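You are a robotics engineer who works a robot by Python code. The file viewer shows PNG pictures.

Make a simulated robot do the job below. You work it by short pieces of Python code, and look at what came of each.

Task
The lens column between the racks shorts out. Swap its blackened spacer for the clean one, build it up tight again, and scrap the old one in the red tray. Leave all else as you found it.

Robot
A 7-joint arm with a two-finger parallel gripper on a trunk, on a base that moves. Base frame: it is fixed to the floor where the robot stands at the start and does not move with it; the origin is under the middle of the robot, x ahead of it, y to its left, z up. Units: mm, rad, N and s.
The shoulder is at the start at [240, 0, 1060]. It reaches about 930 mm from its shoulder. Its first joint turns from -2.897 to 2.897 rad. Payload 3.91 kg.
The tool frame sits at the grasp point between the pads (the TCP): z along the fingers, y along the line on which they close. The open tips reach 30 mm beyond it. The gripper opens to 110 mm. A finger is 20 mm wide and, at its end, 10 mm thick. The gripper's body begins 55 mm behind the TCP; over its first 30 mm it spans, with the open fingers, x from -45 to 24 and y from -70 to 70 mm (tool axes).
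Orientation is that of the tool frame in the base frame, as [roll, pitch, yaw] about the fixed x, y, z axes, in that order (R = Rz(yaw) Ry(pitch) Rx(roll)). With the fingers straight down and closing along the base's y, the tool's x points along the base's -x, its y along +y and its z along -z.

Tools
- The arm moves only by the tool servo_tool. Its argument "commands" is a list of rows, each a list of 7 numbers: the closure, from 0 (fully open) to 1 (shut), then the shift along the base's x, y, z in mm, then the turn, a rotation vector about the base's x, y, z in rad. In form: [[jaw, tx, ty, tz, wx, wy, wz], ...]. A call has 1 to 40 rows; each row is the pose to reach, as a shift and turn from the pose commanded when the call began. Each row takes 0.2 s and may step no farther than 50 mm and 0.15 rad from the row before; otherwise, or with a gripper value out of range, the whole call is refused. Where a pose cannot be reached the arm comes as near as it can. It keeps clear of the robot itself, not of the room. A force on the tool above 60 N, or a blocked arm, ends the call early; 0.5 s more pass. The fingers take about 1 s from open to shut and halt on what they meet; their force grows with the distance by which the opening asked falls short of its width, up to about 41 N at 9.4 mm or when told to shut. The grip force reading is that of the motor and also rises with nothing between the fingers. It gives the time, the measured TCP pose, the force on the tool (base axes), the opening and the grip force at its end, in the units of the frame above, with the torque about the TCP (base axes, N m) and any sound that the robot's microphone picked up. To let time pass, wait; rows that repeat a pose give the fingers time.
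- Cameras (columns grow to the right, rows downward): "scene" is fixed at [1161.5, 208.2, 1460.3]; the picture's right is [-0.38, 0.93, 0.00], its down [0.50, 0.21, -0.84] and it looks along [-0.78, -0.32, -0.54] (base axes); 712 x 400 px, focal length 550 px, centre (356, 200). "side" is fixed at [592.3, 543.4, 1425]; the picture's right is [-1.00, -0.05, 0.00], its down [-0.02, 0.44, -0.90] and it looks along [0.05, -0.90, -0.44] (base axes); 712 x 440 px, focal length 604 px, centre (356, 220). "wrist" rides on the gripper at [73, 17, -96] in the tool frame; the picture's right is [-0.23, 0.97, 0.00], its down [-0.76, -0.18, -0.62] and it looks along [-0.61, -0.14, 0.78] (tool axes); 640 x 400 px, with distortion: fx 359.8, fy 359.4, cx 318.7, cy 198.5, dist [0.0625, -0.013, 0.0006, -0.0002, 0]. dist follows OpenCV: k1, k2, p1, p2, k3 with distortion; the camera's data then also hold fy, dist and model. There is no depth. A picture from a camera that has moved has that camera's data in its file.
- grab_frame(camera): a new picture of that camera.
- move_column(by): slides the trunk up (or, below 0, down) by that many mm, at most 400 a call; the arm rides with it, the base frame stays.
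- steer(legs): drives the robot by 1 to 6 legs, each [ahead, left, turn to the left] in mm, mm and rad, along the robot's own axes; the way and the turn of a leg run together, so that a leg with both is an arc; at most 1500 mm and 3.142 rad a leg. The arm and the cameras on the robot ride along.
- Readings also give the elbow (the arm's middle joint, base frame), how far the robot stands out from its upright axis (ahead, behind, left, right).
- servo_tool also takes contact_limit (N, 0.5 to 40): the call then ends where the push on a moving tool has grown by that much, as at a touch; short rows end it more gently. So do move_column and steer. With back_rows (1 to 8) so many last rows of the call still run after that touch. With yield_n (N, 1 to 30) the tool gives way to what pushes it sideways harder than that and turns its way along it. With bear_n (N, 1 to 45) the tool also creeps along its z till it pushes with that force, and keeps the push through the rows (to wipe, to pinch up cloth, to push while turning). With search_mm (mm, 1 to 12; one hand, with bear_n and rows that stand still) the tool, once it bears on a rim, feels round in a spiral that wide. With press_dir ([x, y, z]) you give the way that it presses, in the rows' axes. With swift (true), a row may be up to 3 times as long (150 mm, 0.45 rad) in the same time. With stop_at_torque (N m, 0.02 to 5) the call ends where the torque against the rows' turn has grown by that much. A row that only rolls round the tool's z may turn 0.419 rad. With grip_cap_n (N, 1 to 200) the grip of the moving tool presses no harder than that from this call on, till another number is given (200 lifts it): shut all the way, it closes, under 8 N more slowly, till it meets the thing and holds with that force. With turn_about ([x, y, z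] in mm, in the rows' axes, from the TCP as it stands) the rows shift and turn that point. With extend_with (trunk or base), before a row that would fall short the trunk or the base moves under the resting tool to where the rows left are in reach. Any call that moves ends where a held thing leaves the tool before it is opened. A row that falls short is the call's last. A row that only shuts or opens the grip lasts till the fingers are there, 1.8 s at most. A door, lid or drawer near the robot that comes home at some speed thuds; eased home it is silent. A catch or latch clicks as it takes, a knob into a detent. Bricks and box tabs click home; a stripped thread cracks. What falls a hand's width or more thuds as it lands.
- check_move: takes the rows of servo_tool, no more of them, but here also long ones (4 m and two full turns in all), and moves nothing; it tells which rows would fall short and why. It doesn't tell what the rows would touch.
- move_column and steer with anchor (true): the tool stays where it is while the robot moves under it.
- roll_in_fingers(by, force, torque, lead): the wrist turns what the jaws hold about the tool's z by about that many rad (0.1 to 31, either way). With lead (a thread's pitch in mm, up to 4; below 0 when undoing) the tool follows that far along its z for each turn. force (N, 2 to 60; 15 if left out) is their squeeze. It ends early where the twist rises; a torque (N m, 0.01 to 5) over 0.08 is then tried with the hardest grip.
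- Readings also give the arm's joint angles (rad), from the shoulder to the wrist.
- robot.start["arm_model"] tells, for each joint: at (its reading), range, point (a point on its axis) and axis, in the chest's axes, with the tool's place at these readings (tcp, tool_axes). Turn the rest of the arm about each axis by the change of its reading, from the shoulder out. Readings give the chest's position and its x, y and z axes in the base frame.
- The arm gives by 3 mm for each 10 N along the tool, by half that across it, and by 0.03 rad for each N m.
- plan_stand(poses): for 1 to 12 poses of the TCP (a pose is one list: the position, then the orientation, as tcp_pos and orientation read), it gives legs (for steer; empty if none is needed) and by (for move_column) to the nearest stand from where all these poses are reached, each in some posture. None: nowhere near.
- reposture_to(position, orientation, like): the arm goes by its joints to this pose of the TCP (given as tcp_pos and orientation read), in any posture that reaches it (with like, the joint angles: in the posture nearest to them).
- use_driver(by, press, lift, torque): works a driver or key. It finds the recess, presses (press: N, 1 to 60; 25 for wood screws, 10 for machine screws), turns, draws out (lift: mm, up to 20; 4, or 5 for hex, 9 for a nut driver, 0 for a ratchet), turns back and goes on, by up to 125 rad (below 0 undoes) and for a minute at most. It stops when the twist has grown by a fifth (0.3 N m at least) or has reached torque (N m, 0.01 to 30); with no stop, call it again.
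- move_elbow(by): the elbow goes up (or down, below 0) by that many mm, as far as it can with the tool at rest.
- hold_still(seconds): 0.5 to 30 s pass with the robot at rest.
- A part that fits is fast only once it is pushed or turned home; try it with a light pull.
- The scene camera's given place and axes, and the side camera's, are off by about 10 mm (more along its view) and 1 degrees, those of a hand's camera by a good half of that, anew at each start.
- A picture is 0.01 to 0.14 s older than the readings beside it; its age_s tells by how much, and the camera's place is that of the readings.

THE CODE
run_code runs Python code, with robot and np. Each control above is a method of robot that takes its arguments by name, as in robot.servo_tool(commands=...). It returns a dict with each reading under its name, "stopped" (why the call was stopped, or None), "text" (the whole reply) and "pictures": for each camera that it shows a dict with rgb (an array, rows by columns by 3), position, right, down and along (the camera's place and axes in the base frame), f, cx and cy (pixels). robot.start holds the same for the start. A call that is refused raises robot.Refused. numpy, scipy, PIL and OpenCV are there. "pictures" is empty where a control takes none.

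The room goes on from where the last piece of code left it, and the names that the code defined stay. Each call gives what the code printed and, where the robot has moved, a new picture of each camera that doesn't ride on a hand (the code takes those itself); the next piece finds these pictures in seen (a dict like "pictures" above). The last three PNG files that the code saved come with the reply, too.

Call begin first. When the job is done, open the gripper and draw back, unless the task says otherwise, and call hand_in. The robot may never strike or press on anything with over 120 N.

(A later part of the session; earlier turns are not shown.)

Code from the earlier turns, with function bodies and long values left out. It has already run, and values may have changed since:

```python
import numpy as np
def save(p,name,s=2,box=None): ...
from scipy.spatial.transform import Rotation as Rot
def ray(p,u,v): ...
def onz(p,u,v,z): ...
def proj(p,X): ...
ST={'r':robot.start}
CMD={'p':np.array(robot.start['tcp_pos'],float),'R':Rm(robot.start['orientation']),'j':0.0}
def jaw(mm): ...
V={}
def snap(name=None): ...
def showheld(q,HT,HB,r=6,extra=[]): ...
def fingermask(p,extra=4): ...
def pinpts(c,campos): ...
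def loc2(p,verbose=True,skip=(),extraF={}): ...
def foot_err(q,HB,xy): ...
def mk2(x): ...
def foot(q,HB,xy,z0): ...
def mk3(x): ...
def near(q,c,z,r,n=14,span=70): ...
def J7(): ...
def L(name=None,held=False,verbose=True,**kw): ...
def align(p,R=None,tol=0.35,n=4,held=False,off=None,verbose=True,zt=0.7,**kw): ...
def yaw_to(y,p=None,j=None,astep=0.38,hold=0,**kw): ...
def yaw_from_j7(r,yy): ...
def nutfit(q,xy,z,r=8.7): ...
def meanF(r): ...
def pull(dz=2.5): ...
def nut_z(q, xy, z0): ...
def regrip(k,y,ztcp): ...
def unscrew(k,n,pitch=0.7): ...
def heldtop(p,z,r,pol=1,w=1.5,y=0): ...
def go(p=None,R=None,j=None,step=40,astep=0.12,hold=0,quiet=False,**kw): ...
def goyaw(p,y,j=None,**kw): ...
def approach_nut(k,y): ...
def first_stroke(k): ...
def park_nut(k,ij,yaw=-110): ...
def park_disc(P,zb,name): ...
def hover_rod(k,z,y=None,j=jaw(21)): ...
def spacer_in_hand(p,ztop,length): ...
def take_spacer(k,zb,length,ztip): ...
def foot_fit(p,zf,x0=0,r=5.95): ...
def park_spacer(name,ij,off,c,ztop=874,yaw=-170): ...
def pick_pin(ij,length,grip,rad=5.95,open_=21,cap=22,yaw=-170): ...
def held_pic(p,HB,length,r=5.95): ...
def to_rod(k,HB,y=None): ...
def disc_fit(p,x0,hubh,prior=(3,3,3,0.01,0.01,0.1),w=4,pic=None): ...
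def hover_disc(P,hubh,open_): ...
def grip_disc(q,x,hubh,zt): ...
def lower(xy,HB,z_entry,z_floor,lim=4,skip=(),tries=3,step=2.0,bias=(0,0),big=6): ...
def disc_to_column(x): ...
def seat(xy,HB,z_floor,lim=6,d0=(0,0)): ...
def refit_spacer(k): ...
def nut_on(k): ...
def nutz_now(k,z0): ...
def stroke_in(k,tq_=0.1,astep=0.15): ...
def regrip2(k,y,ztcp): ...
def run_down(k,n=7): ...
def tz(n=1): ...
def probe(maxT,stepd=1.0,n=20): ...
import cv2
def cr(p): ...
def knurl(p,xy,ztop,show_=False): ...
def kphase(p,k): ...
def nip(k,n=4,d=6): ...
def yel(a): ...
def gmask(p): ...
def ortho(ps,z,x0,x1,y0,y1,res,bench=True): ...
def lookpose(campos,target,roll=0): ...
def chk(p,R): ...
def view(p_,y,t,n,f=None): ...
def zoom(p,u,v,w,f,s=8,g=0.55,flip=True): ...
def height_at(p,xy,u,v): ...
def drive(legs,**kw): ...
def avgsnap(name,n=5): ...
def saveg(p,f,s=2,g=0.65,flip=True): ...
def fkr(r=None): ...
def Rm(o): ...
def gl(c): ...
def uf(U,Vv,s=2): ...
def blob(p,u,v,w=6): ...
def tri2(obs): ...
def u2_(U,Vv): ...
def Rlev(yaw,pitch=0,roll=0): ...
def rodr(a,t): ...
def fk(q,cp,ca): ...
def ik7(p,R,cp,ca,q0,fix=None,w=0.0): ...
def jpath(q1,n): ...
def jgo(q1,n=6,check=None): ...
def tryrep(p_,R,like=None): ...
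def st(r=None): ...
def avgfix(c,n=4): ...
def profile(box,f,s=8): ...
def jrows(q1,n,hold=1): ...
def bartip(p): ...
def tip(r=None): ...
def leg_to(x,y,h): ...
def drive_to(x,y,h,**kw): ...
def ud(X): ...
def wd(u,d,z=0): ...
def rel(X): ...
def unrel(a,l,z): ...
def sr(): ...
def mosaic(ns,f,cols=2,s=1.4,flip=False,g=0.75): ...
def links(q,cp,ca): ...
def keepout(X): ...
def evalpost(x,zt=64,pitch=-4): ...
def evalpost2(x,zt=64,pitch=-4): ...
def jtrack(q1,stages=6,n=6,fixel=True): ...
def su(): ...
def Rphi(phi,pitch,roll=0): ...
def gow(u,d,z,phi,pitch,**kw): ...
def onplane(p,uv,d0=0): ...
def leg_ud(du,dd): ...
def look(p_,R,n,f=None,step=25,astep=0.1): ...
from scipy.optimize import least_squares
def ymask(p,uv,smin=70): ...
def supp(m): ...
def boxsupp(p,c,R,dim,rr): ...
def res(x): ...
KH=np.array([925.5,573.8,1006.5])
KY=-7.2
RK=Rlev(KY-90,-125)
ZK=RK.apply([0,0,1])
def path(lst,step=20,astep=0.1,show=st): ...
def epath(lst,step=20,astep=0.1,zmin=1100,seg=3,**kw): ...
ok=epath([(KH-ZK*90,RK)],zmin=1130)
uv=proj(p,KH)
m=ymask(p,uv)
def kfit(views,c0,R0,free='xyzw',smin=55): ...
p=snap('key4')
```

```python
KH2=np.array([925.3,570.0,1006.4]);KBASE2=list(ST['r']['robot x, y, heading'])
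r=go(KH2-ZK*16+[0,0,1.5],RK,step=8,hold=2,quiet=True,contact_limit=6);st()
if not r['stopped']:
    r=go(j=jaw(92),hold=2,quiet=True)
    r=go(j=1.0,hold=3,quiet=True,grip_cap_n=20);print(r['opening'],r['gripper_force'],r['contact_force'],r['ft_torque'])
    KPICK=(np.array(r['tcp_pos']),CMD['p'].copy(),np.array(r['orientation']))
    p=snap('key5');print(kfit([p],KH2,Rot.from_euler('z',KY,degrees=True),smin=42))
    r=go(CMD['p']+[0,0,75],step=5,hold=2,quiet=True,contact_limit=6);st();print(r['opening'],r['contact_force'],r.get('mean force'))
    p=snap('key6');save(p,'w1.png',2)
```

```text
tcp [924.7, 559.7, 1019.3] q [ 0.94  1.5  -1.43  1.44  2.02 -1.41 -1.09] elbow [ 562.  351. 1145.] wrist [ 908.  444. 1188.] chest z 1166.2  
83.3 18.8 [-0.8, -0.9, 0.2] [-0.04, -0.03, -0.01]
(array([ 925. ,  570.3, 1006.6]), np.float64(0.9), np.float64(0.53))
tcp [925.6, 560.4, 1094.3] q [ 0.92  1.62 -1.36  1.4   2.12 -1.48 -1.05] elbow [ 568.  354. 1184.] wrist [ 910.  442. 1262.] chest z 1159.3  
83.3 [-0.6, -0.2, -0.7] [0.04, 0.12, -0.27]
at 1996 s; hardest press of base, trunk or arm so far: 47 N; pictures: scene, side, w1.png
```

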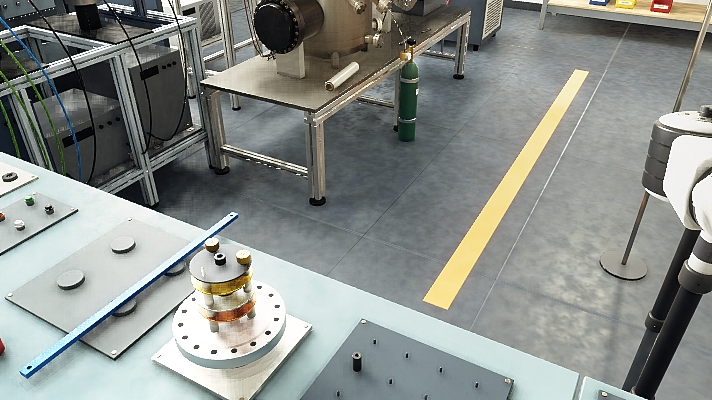

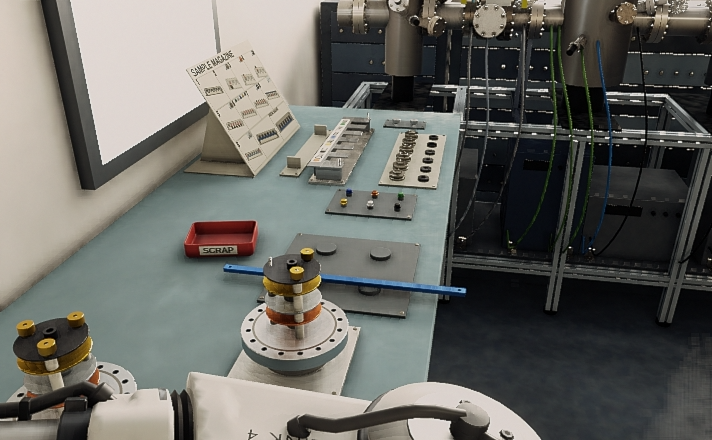

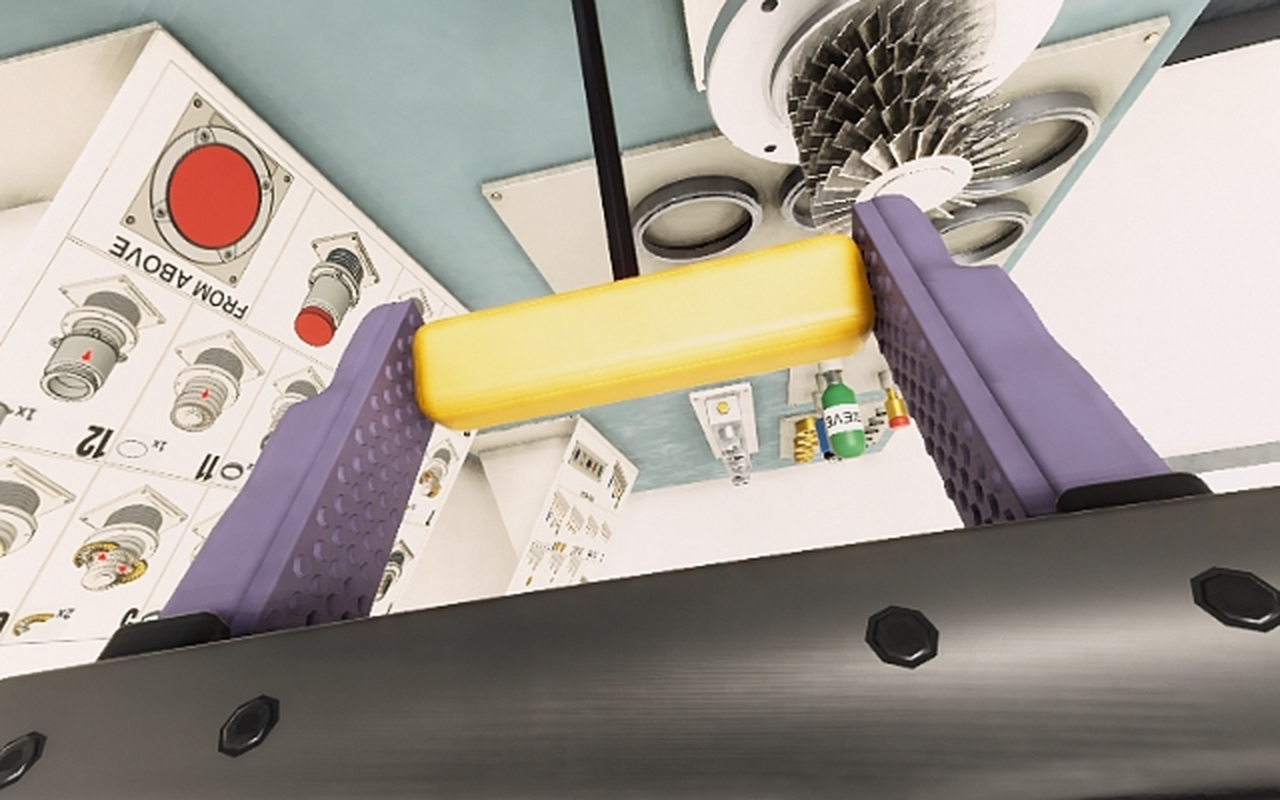

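```python
r=go(hold=2,quiet=True,grip_cap_n=32);print(r['opening'],r['gripper_force'])
ok=epath([(CMD['p']+[0,0,70],RK)],step=12,zmin=1130)
r=drive([[-230,0,0]]);st()
if not r['stopped']:
    ok=epath([(unrel(780,-30,1150),Rlev(KY-90,-90)),(unrel(780,0,1150),Rlev(-7.8,-88)),(unrel(780,0,1150),Rlev(-5,-55)),(unrel(800,0,1150),Rlev(-7.8,-35))],step=15,astep=0.08,zmin=1130)
print(ok,ST['r']['opening'],ST['r'].get('mean force'))
p=snap('key7');save(p,'w1.png',2)
```

```text
83.1 32.3
tcp [924.2, 561.0, 1164.3] q [ 0.88  1.7  -1.28  1.32  2.17 -1.58 -1.02] elbow [ 576.  363. 1219.] wrist [ 910.  443. 1332.] chest z 1162.1  
base [-102.6, 711.7, -0.136] tcp [698.2, 592.3, 1165.8] elbow [351.3, 394.5, 1218.8] stop None
tcp [698.2, 592.3, 1165.8] q [ 0.88  1.7  -1.28  1.32  2.17 -1.58 -1.02] elbow [ 351.  395. 1220.] wrist [ 685.  475. 1332.] chest z 1162.5  
tcp [666.6, 575.1, 1148.1] q [ 0.86  1.94 -1.46  1.49  1.93 -1.7  -0.9 ] elbow [ 345.  418. 1295.] wrist [ 666.  574. 1355.] chest z 1163.0  
tcp [671.7, 604.6, 1148.3] q [ 0.8   1.83 -1.34  1.53  1.8  -1.78 -2.35] elbow [ 368.  421. 1262.] wrist [ 665.  606. 1354.] chest z 1163.0  
tcp [670.5, 606.8, 1148.5] q [ 1.04  1.77 -1.28  1.99  1.38 -1.39 -2.18] elbow [ 301.  369. 1244.] wrist [ 555.  616. 1318.] chest z 1163.5  
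tcp [689.0, 603.5, 1147.7] q [ 1.1   1.72 -1.36  2.14  0.94 -1.23 -1.94] elbow [ 285.  356. 1225.] wrist [ 524.  625. 1266.] chest z 1164.5  
True 83.1 None
at 2017 s; hardest press of base, trunk or arm so far: 47 N; pictures: scene, side, w1.png
```

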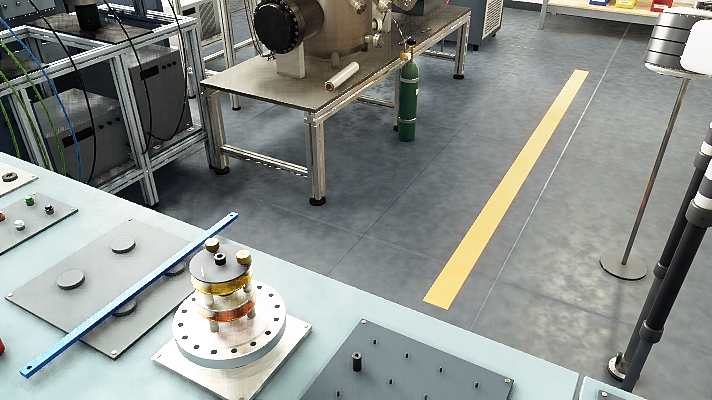

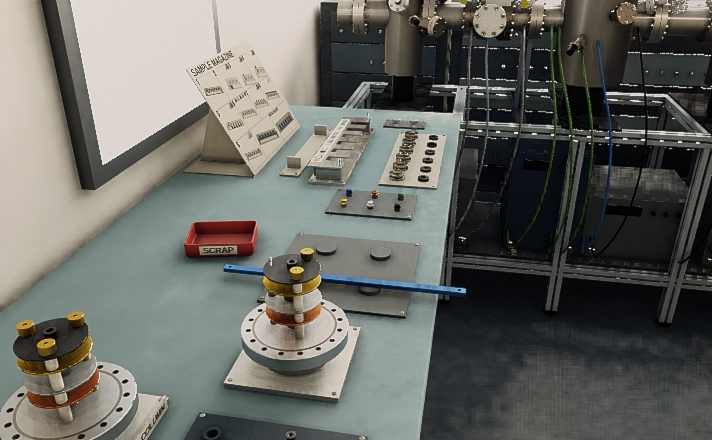

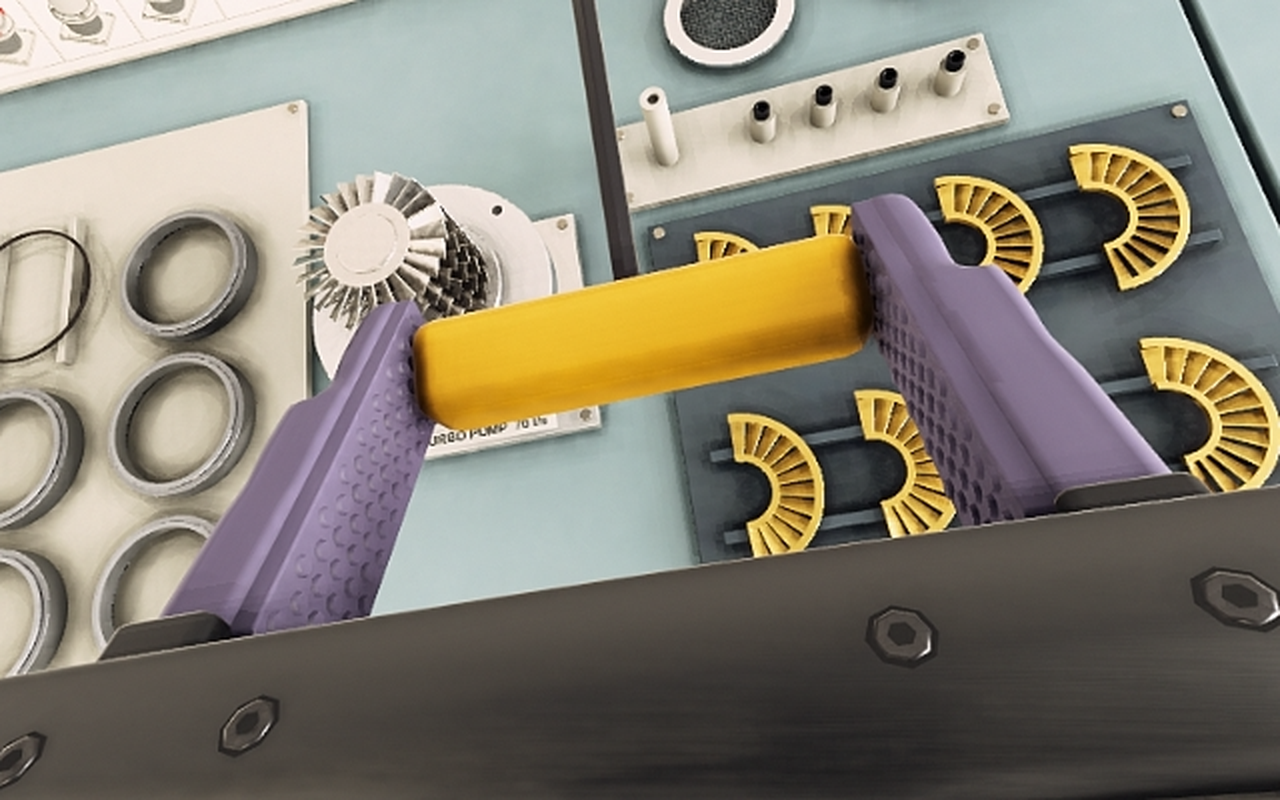

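```python
r=drive([leg_to(-10,-255,-7.8)]);st()
p=snap('kb0');save(p,'w1.png',2)
s=seen['scene']
print([onz(s,u/2,v/2,z) for u,v,z in[(250,612,874),(352,532,874),(47,745,882),(470,427,882)]])
```

```text
base [-2.1, -232.5, -0.132] tcp [789.4, -338.9, 1148.2] elbow [382.6, -583.3, 1222.0] stop None
tcp [789.4, -338.9, 1148.2] q [ 1.1   1.72 -1.36  2.14  0.94 -1.23 -1.94] elbow [ 386. -585. 1224.] wrist [ 624. -316. 1266.] chest z 1164.2  
[array([ 727.7, -347.8,  874. ]), array([ 621.1, -336.1,  874. ]), array([ 881.4, -375.8,  882. ]), array([ 461.4, -323.3,  882. ])]
at 2024 s; hardest press of base, trunk or arm so far: 47 N; pictures: scene, side, w1.png
```

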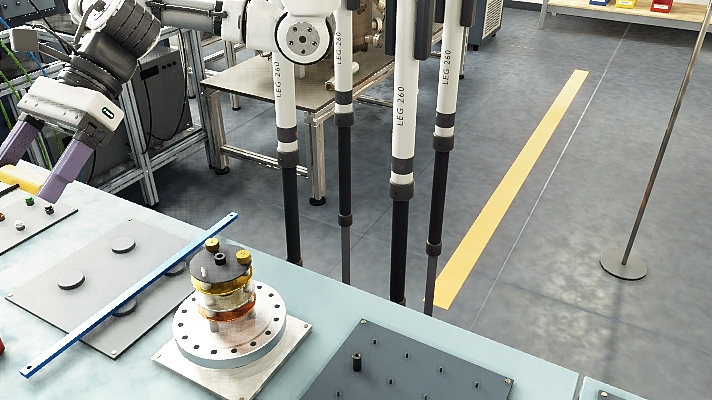

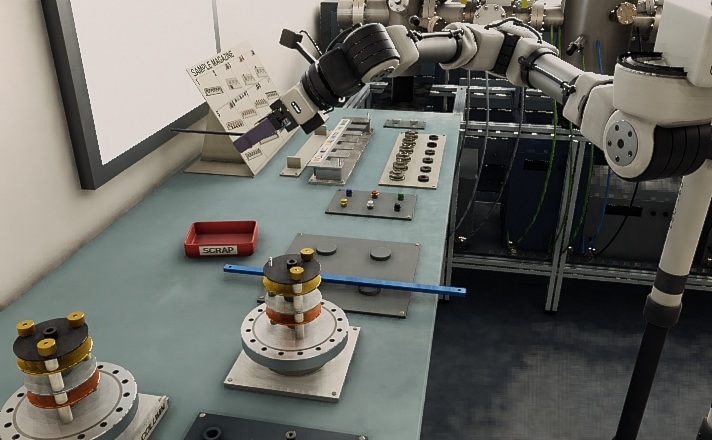

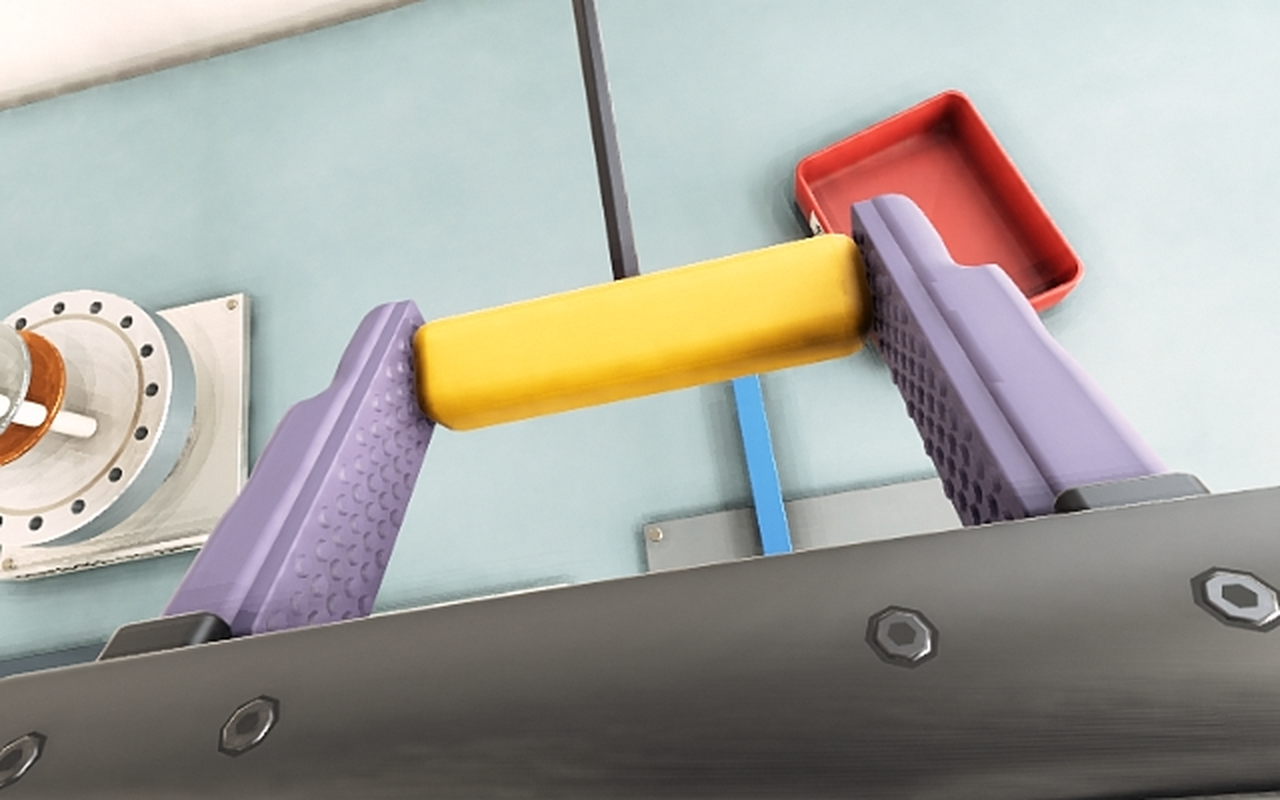

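```python
RKL=Rlev(-7.8,-35)
ok=epath([([770,-353,1000],RKL),([770,-353,935],RKL)],step=15,zmin=1100)
p=snap('kb1');save(p,'w1.png',2)
def bluepts(p):
    a=p['rgb'].astype(int);return ((a[...,2]-a[...,0]>70)&(a[...,2]>120))
m=bluepts(p);v,u=np.nonzero(m);X=np.array([onz(p,uu,vv,882) for uu,vv in zip(u[::2],v[::2])])
PDv=np.array([np.cos(np.radians(-7.8)),np.sin(np.radians(-7.8)),0]);PNv=np.array([-PDv[1],PDv[0],0]);PM0=np.array([674.3,-340.3,882])
a_=(X-PM0)@PDv;l_=(X-PM0)@PNv
for lo in range(80,220,15):
    k=(a_>lo)&(a_<lo+15)
    if k.sum()>10: print(lo,l_[k].min().round(1),l_[k].max().round(1),a_[k].max().round(1))
c,yw,e=kfit([p],np.array(ST['r']['tcp_pos'])+RKL.apply([0,0,16]),Rot.from_euler('z',-7.8-90,degrees=True)*Rot.from_euler('x',90,degrees=True),smin=60);print(c,yw,e,RKL.inv().apply(c-ST['r']['tcp_pos']),(c-PM0)@PDv,(c-PM0)@PNv)
```

```text
tcp [771.6, -351.6, 999.2] q [ 1.17  1.5  -1.67  2.23  0.54 -1.15 -1.84] elbow [ 364. -599. 1135.] wrist [ 605. -329. 1118.] chest z 1164.3  
tcp [770.5, -350.9, 935.5] q [ 1.12  1.57 -1.88  2.19  0.38 -1.04 -1.63] elbow [ 377. -593. 1148.] wrist [ 603. -327. 1052.] chest z 1158.5  
80 -7.6 6.1 95.0
95 -7.6 6.1 110.0
110 -7.5 5.9 111.2
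140 -7.7 5.3 155.0
155 -7.7 5.5 169.9
170 -7.6 5.7 185.0
185 -7.7 5.9 199.9
200 -7.7 6.1 211.6
[ 784.9 -352.3  922.9] 0.4 1.03 [-2.02925274 -0.56725727 19.06935637] 111.20529802535334 3.121168225576745
at 2032 s; hardest press of base, trunk or arm so far: 47 N; pictures: scene, side, w1.png
```

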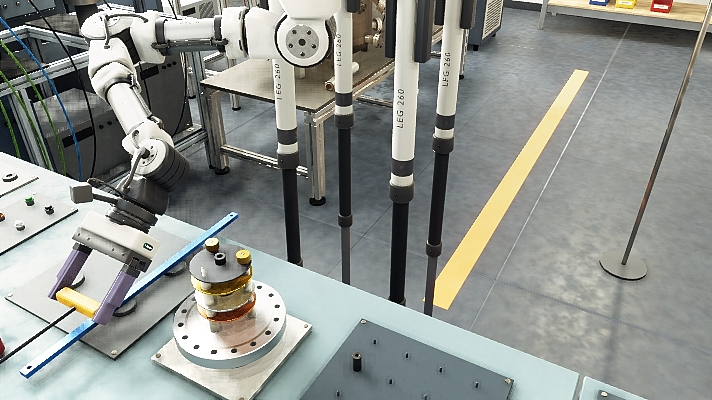

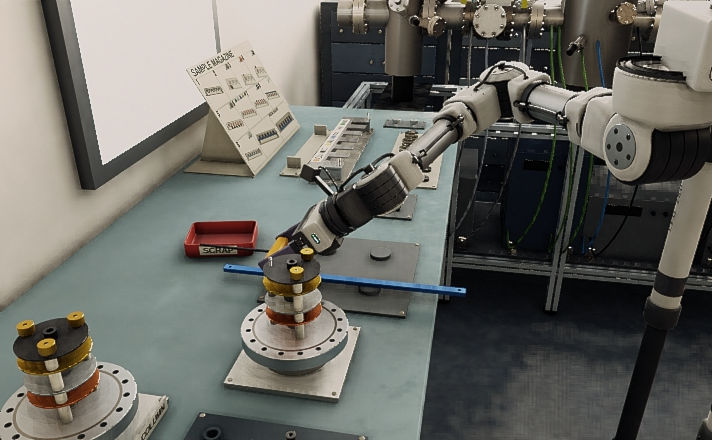

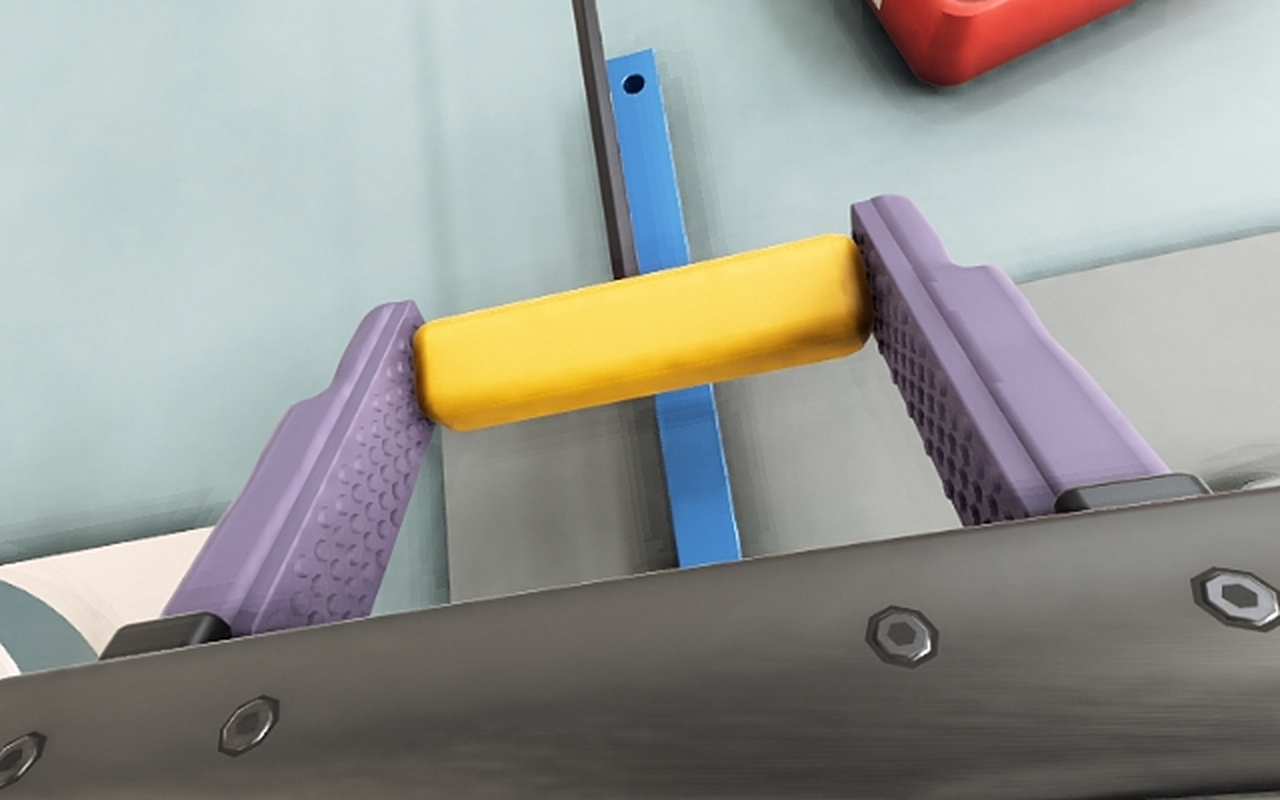

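```python
KT=np.array([-1.5,-0.6,18.0])
RKS=Rlev(-7.8-0.3,-35-8)
def keyto(a,l,z,R=RKS,n=2,step=8):
    tgt=PM0+a*PDv+l*PNv;tgt[2]=z;want=tgt-R.apply(KT)
    r=go(want,R,step=step,astep=0.05,hold=2,quiet=True)
    for i in range(n):
        e=want-np.array(r['tcp_pos'])
        if np.abs(e).max()<0.35: break
        r=go(CMD['p']+e,R,hold=3,quiet=True)
    print(r['tcp_pos'],want.round(1),r['elbow'],np.degrees((Rm(r['orientation'])*R.inv()).as_rotvec()).round(2));return r
keyto(165,-0.8,905);keyto(165,-0.8,893.5,step=3)
p=snap('kb2');save(p,'w1.png',2)
m=bluepts(p);v,u=np.nonzero(m);X=np.array([onz(p,uu,vv,882) for uu,vv in zip(u[::2],v[::2])]);a_=(X-PM0)@PDv;l_=(X-PM0)@PNv
for lo in range(130,220,10):
    k=(a_>lo)&(a_<lo+10)
    if k.sum()>10: print(lo,l_[k].min().round(1),l_[k].max().round(1),a_[k].max().round(1))
c,yw,e=kfit([p],np.array(ST['r']['tcp_pos'])+RKS.apply(KT),Rot.from_euler('z',-7.8-90,degrees=True)*Rot.from_euler('x',90-8,degrees=True),smin=60);print(c,yw,e,(c-PM0)@PDv,(c-PM0)@PNv)
```

```text
[827.2, -363.6, 918.3] [ 825.6 -362.4  918.4] [419.4, -575.3, 1167.0] [ 0.03 -0.22  0.32]
[826.0, -361.3, 906.8] [ 825.6 -362.4  906.9] [422.2, -573.1, 1155.3] [ 0.03 -0.22  0.32]
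130 -9.4 4.7 140.0
140 -9.4 4.7 149.7
180 -9.4 4.3 190.0
190 -9.5 4.7 199.9
200 -9.5 4.6 210.0
210 -8.7 4.2 210.9
[ 838.5 -364.   892.3] 0.6 1.1 165.8972544721041 -1.1962268254604163
at 2039 s; hardest press of base, trunk or arm so far: 47 N; pictures: scene, side, w1.png
```

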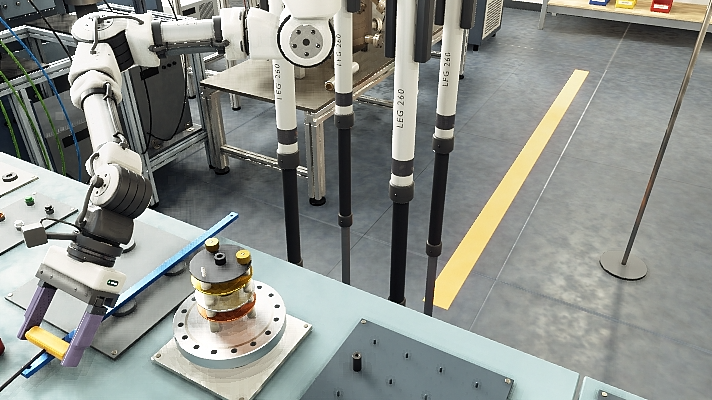

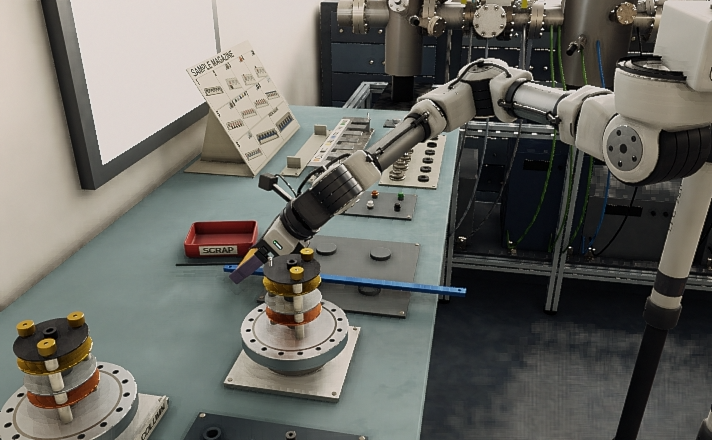

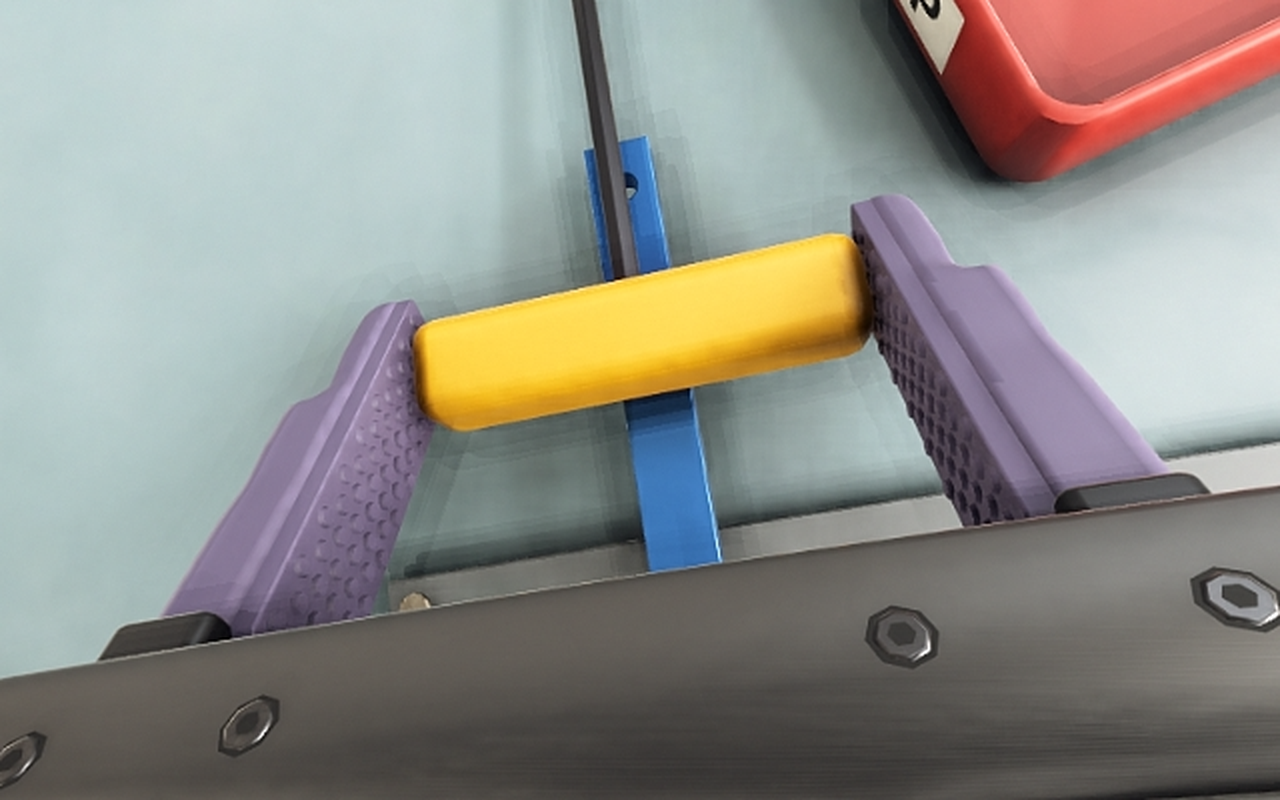

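```python
Rn=Rot.from_euler('z',-0.6,degrees=True)*CMD['R']
r=go(CMD['p']-1.7*PNv+[0,0,-1.2],Rn,hold=3,quiet=True);print(r['tcp_pos'],r.get('mean force'))
p=snap('kb3');zoom(p,315,150,90,'w1.png',s=6,g=1,flip=False)
s=robot.grab_frame(camera='scene')['pictures']['scene'];save(s,'a1.png',5,(0,200,260,400))
```

```text
[826.4, -364.5, 906.6] [-0.43, 0.14, 0.2]
at 2040 s; hardest press of base, trunk or arm so far: 47 N; pictures: scene, side, w1.png, a1.png
```

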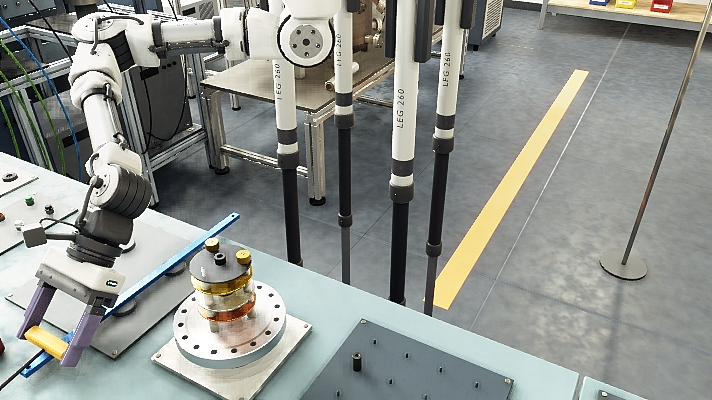

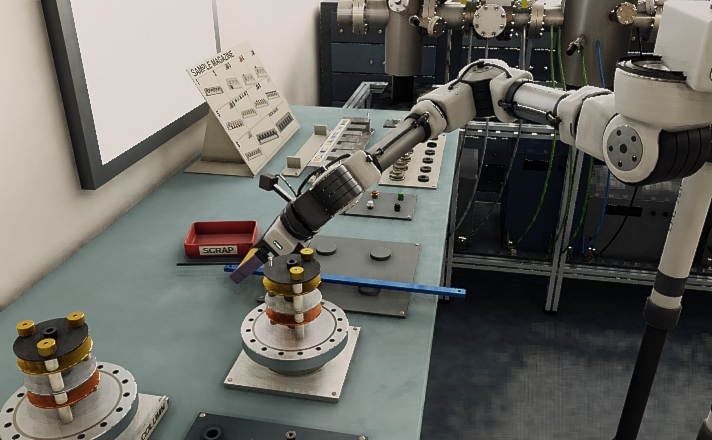

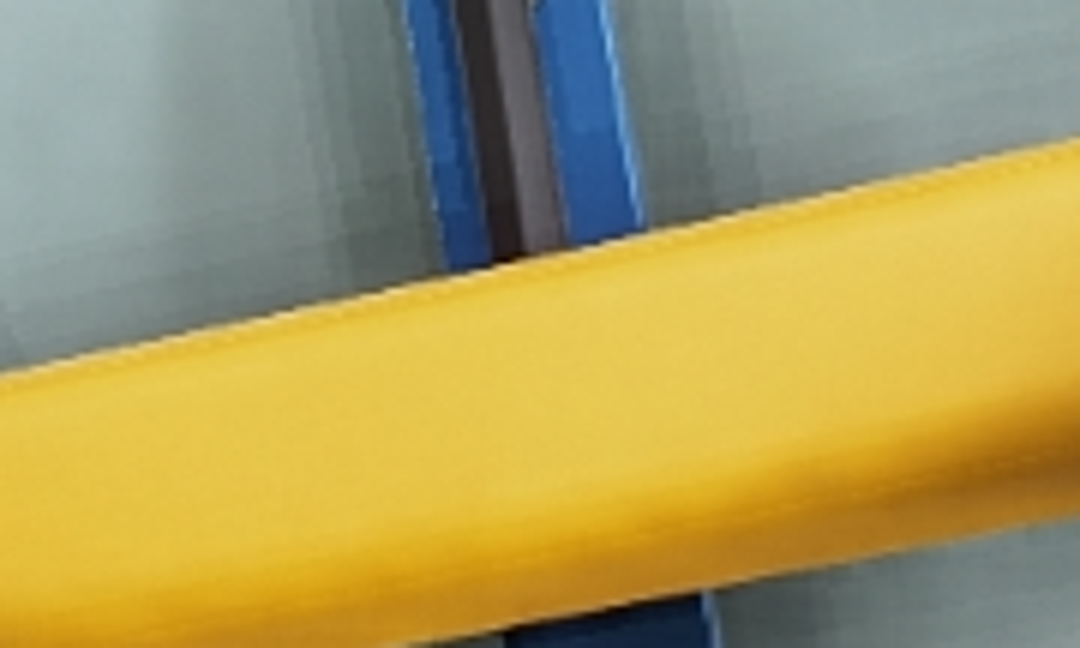

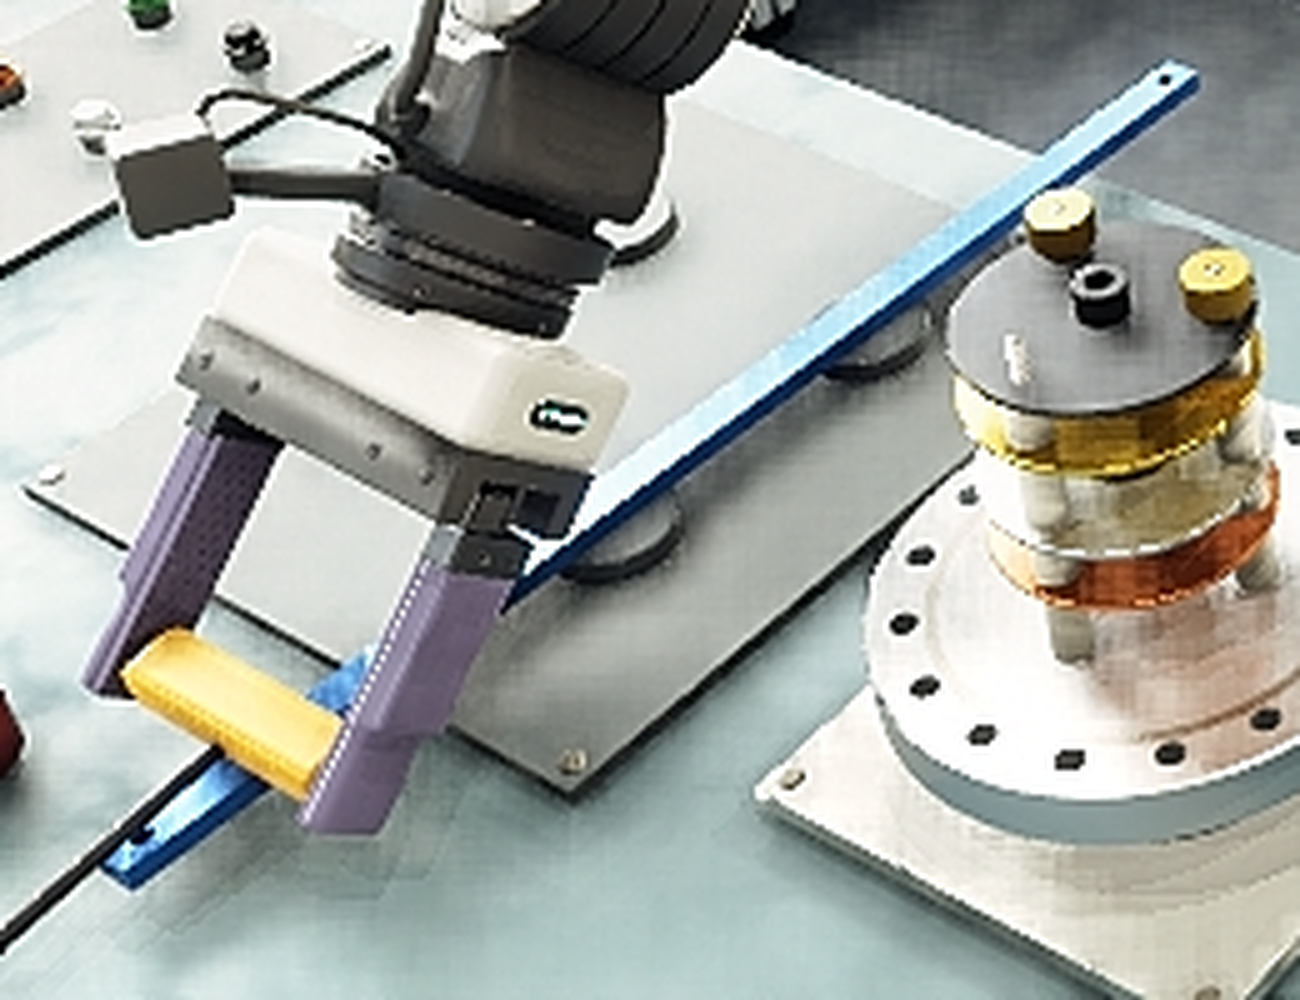

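```python
r=go(CMD['p']+[0,0,4],hold=3,quiet=True);print(r['tcp_pos'])
def barline(p,z=882):
    m=bluepts(p)
    a=p['rgb'].astype(int);m=(a[...,2]-a[...,0]>50)&(a[...,2]>70)
    v,u=np.nonzero(m);X=np.array([onz(p,uu,vv,z) for uu,vv in zip(u,v)]);a_=(X-PM0)@PDv;l_=(X-PM0)@PNv;out=[]
    for lo in range(100,210,5):
        k=(a_>lo)&(a_<lo+5)
        if k.sum()>100 and 12.5<l_[k].max()-l_[k].min()<16: out.append((lo+2.5,(l_[k].max()+l_[k].min())/2,l_[k].max()-l_[k].min()))
    out=np.array(out);c=np.polyfit(out[:,0]-180,out[:,1],1);print('bar l(180) %.2f yaw %.2f width %.2f end %.1f'%(c[1],np.degrees(c[0]),out[:,2].mean(),a_.max()));return c
def shaftline(p,c,R):
    # shaft plane: through the handle centre, spanned by tool y and the shaft direction
    n=R.apply([np.cos(np.radians(35)),0,-np.sin(np.radians(35))]);a=p['rgb'].astype(int);out=[]
    for v in range(2,130,6):
        row=a[v,270:335];k=np.nonzero((row.max(1)<135)&(np.abs(row[:,2]-row[:,0])<25))[0]
        if len(k)>6:
            o,d=ray(p,270+(k.min()+k.max())/2,v);X=o+d*((c-o)@n)/(d@n);out.append(((X-PM0)@PDv,(X-PM0)@PNv))
    out=np.array(out);cc=np.polyfit(out[:,0]-180,out[:,1],1);print('shaft l(180) %.2f yaw %.2f'%(cc[1],np.degrees(cc[0])),np.abs(np.polyval(cc,out[:,0]-180)-out[:,1]).max().round(2));return cc
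p=snap('kb4');Rc=Rm(r['orientation']);cb=barline(p);cs=shaftline(p,np.array(r['tcp_pos'])+Rc.apply(KT),Rc)
save(p,'w1.png',3,(200,0,440,300))
```

```text
[826.1, -364.2, 909.9]
bar l(180) -3.54 yaw -0.62 width 14.42 end 210.1
shaft l(180) -3.24 yaw -0.41 3.7
at 2041 s; hardest press of base, trunk or arm so far: 47 N; pictures: scene, side, w1.png
```

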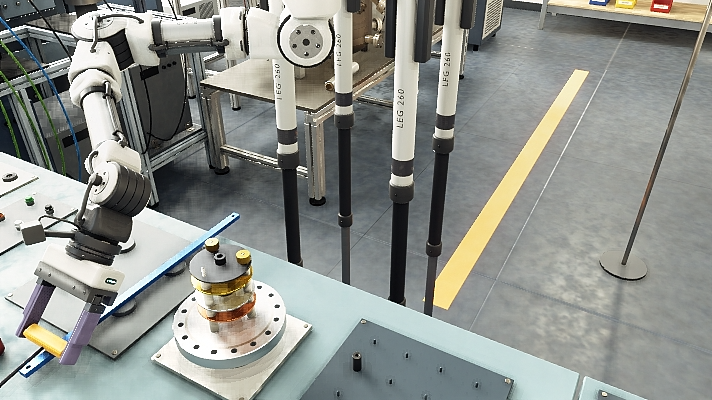

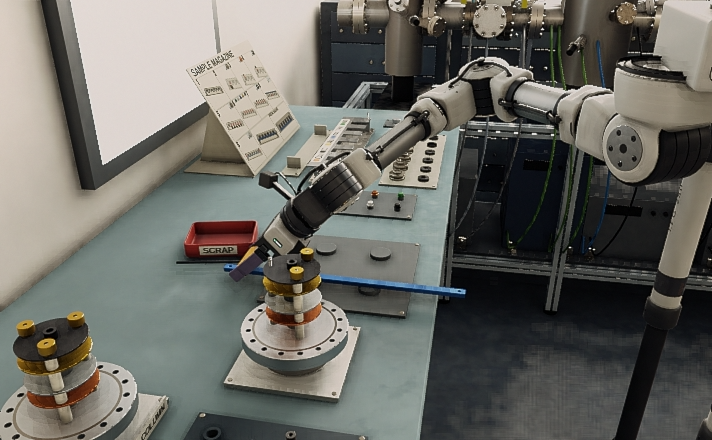

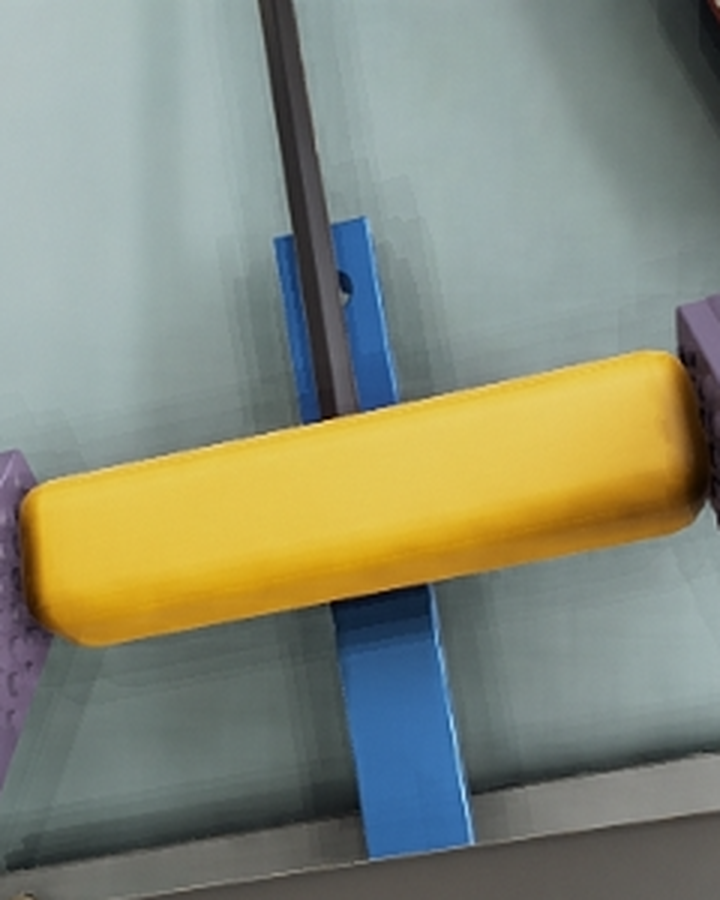

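```python
r=go(CMD['p']-0.6*PNv,hold=3,quiet=True);print(r['tcp_pos'])
r=go(CMD['p']+[0,0,-2.8],step=1,hold=3,quiet=True);print(r['tcp_pos'])
p=snap('kb5');save(p,'a1.png',3,(200,0,440,300))
r=go(j=jaw(96),hold=5,quiet=True);print(r['opening'],r['tcp_pos'])
p=snap('kb6');save(p,'a2.png',3,(160,0,480,300))
```

```text
[824.8, -365.9, 910.2]
[825.1, -364.6, 906.4]
96.1 [825.1, -364.6, 906.4]
at 2045 s; hardest press of base, trunk or arm so far: 47 N; pictures: scene, side, a1.png, a2.png
```

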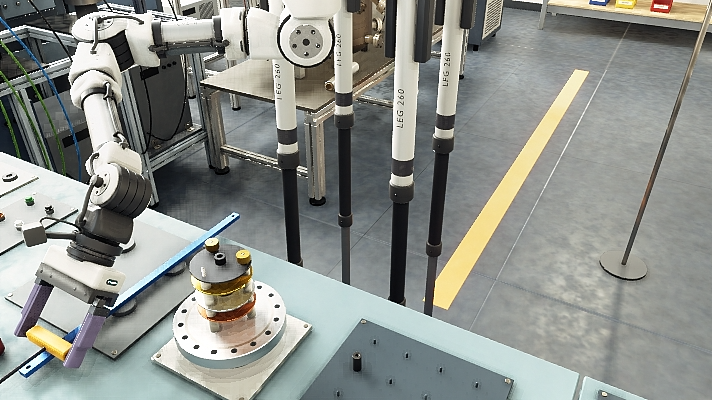

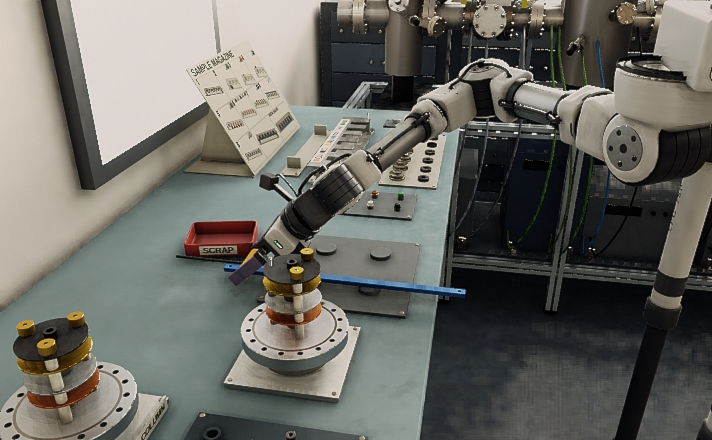

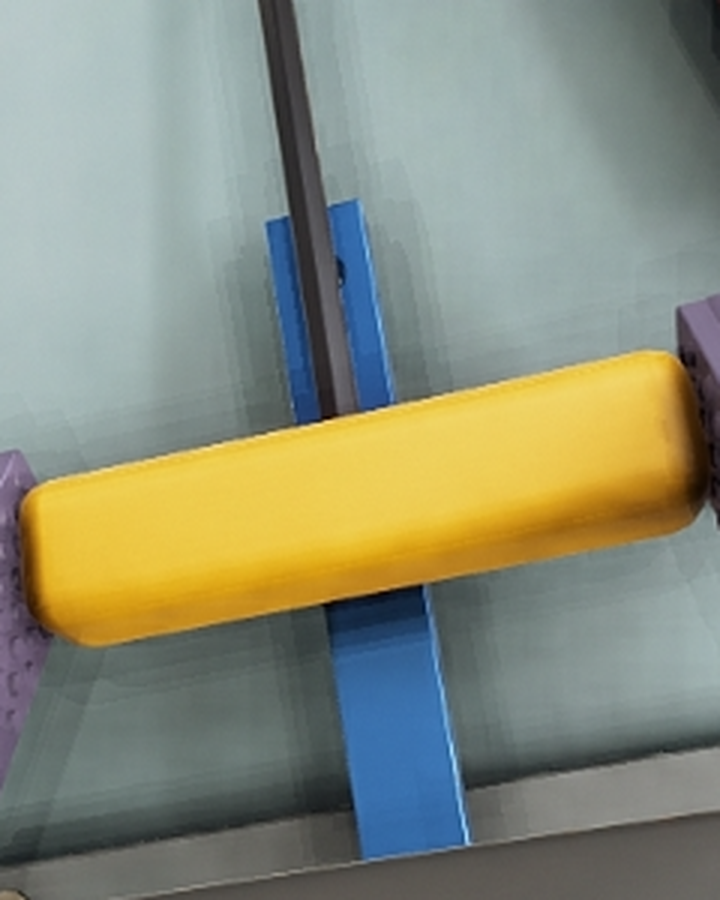

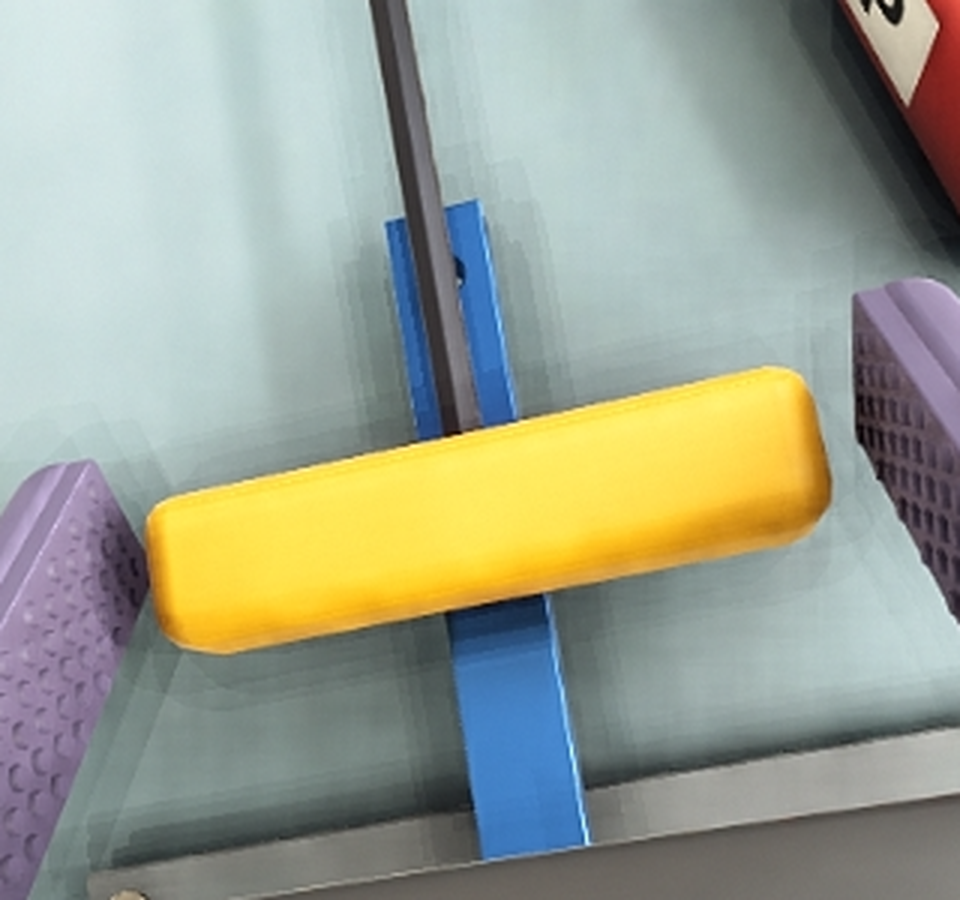

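```python
r=go(j=1.0,hold=3,quiet=True,grip_cap_n=15);print(r['opening'],r['gripper_force'],r['tcp_pos'])
z_rest=r['tcp_pos'][2]
r=go(CMD['p']+[0,0,5],step=2,hold=2,quiet=True)
dirb=np.array([np.cos(np.radians(-8.4)),np.sin(np.radians(-8.4)),0])
r=go(CMD['p']+17*dirb,step=4,hold=3,quiet=True);print(r['tcp_pos'])
p=snap('kb7');save(p,'a1.png',3,(160,0,480,300))
```

```text
83.5 12.5 [825.1, -364.6, 906.4]
[841.7, -368.1, 911.5]
at 2050 s; hardest press of base, trunk or arm so far: 47 N; pictures: scene, side, a1.png
```

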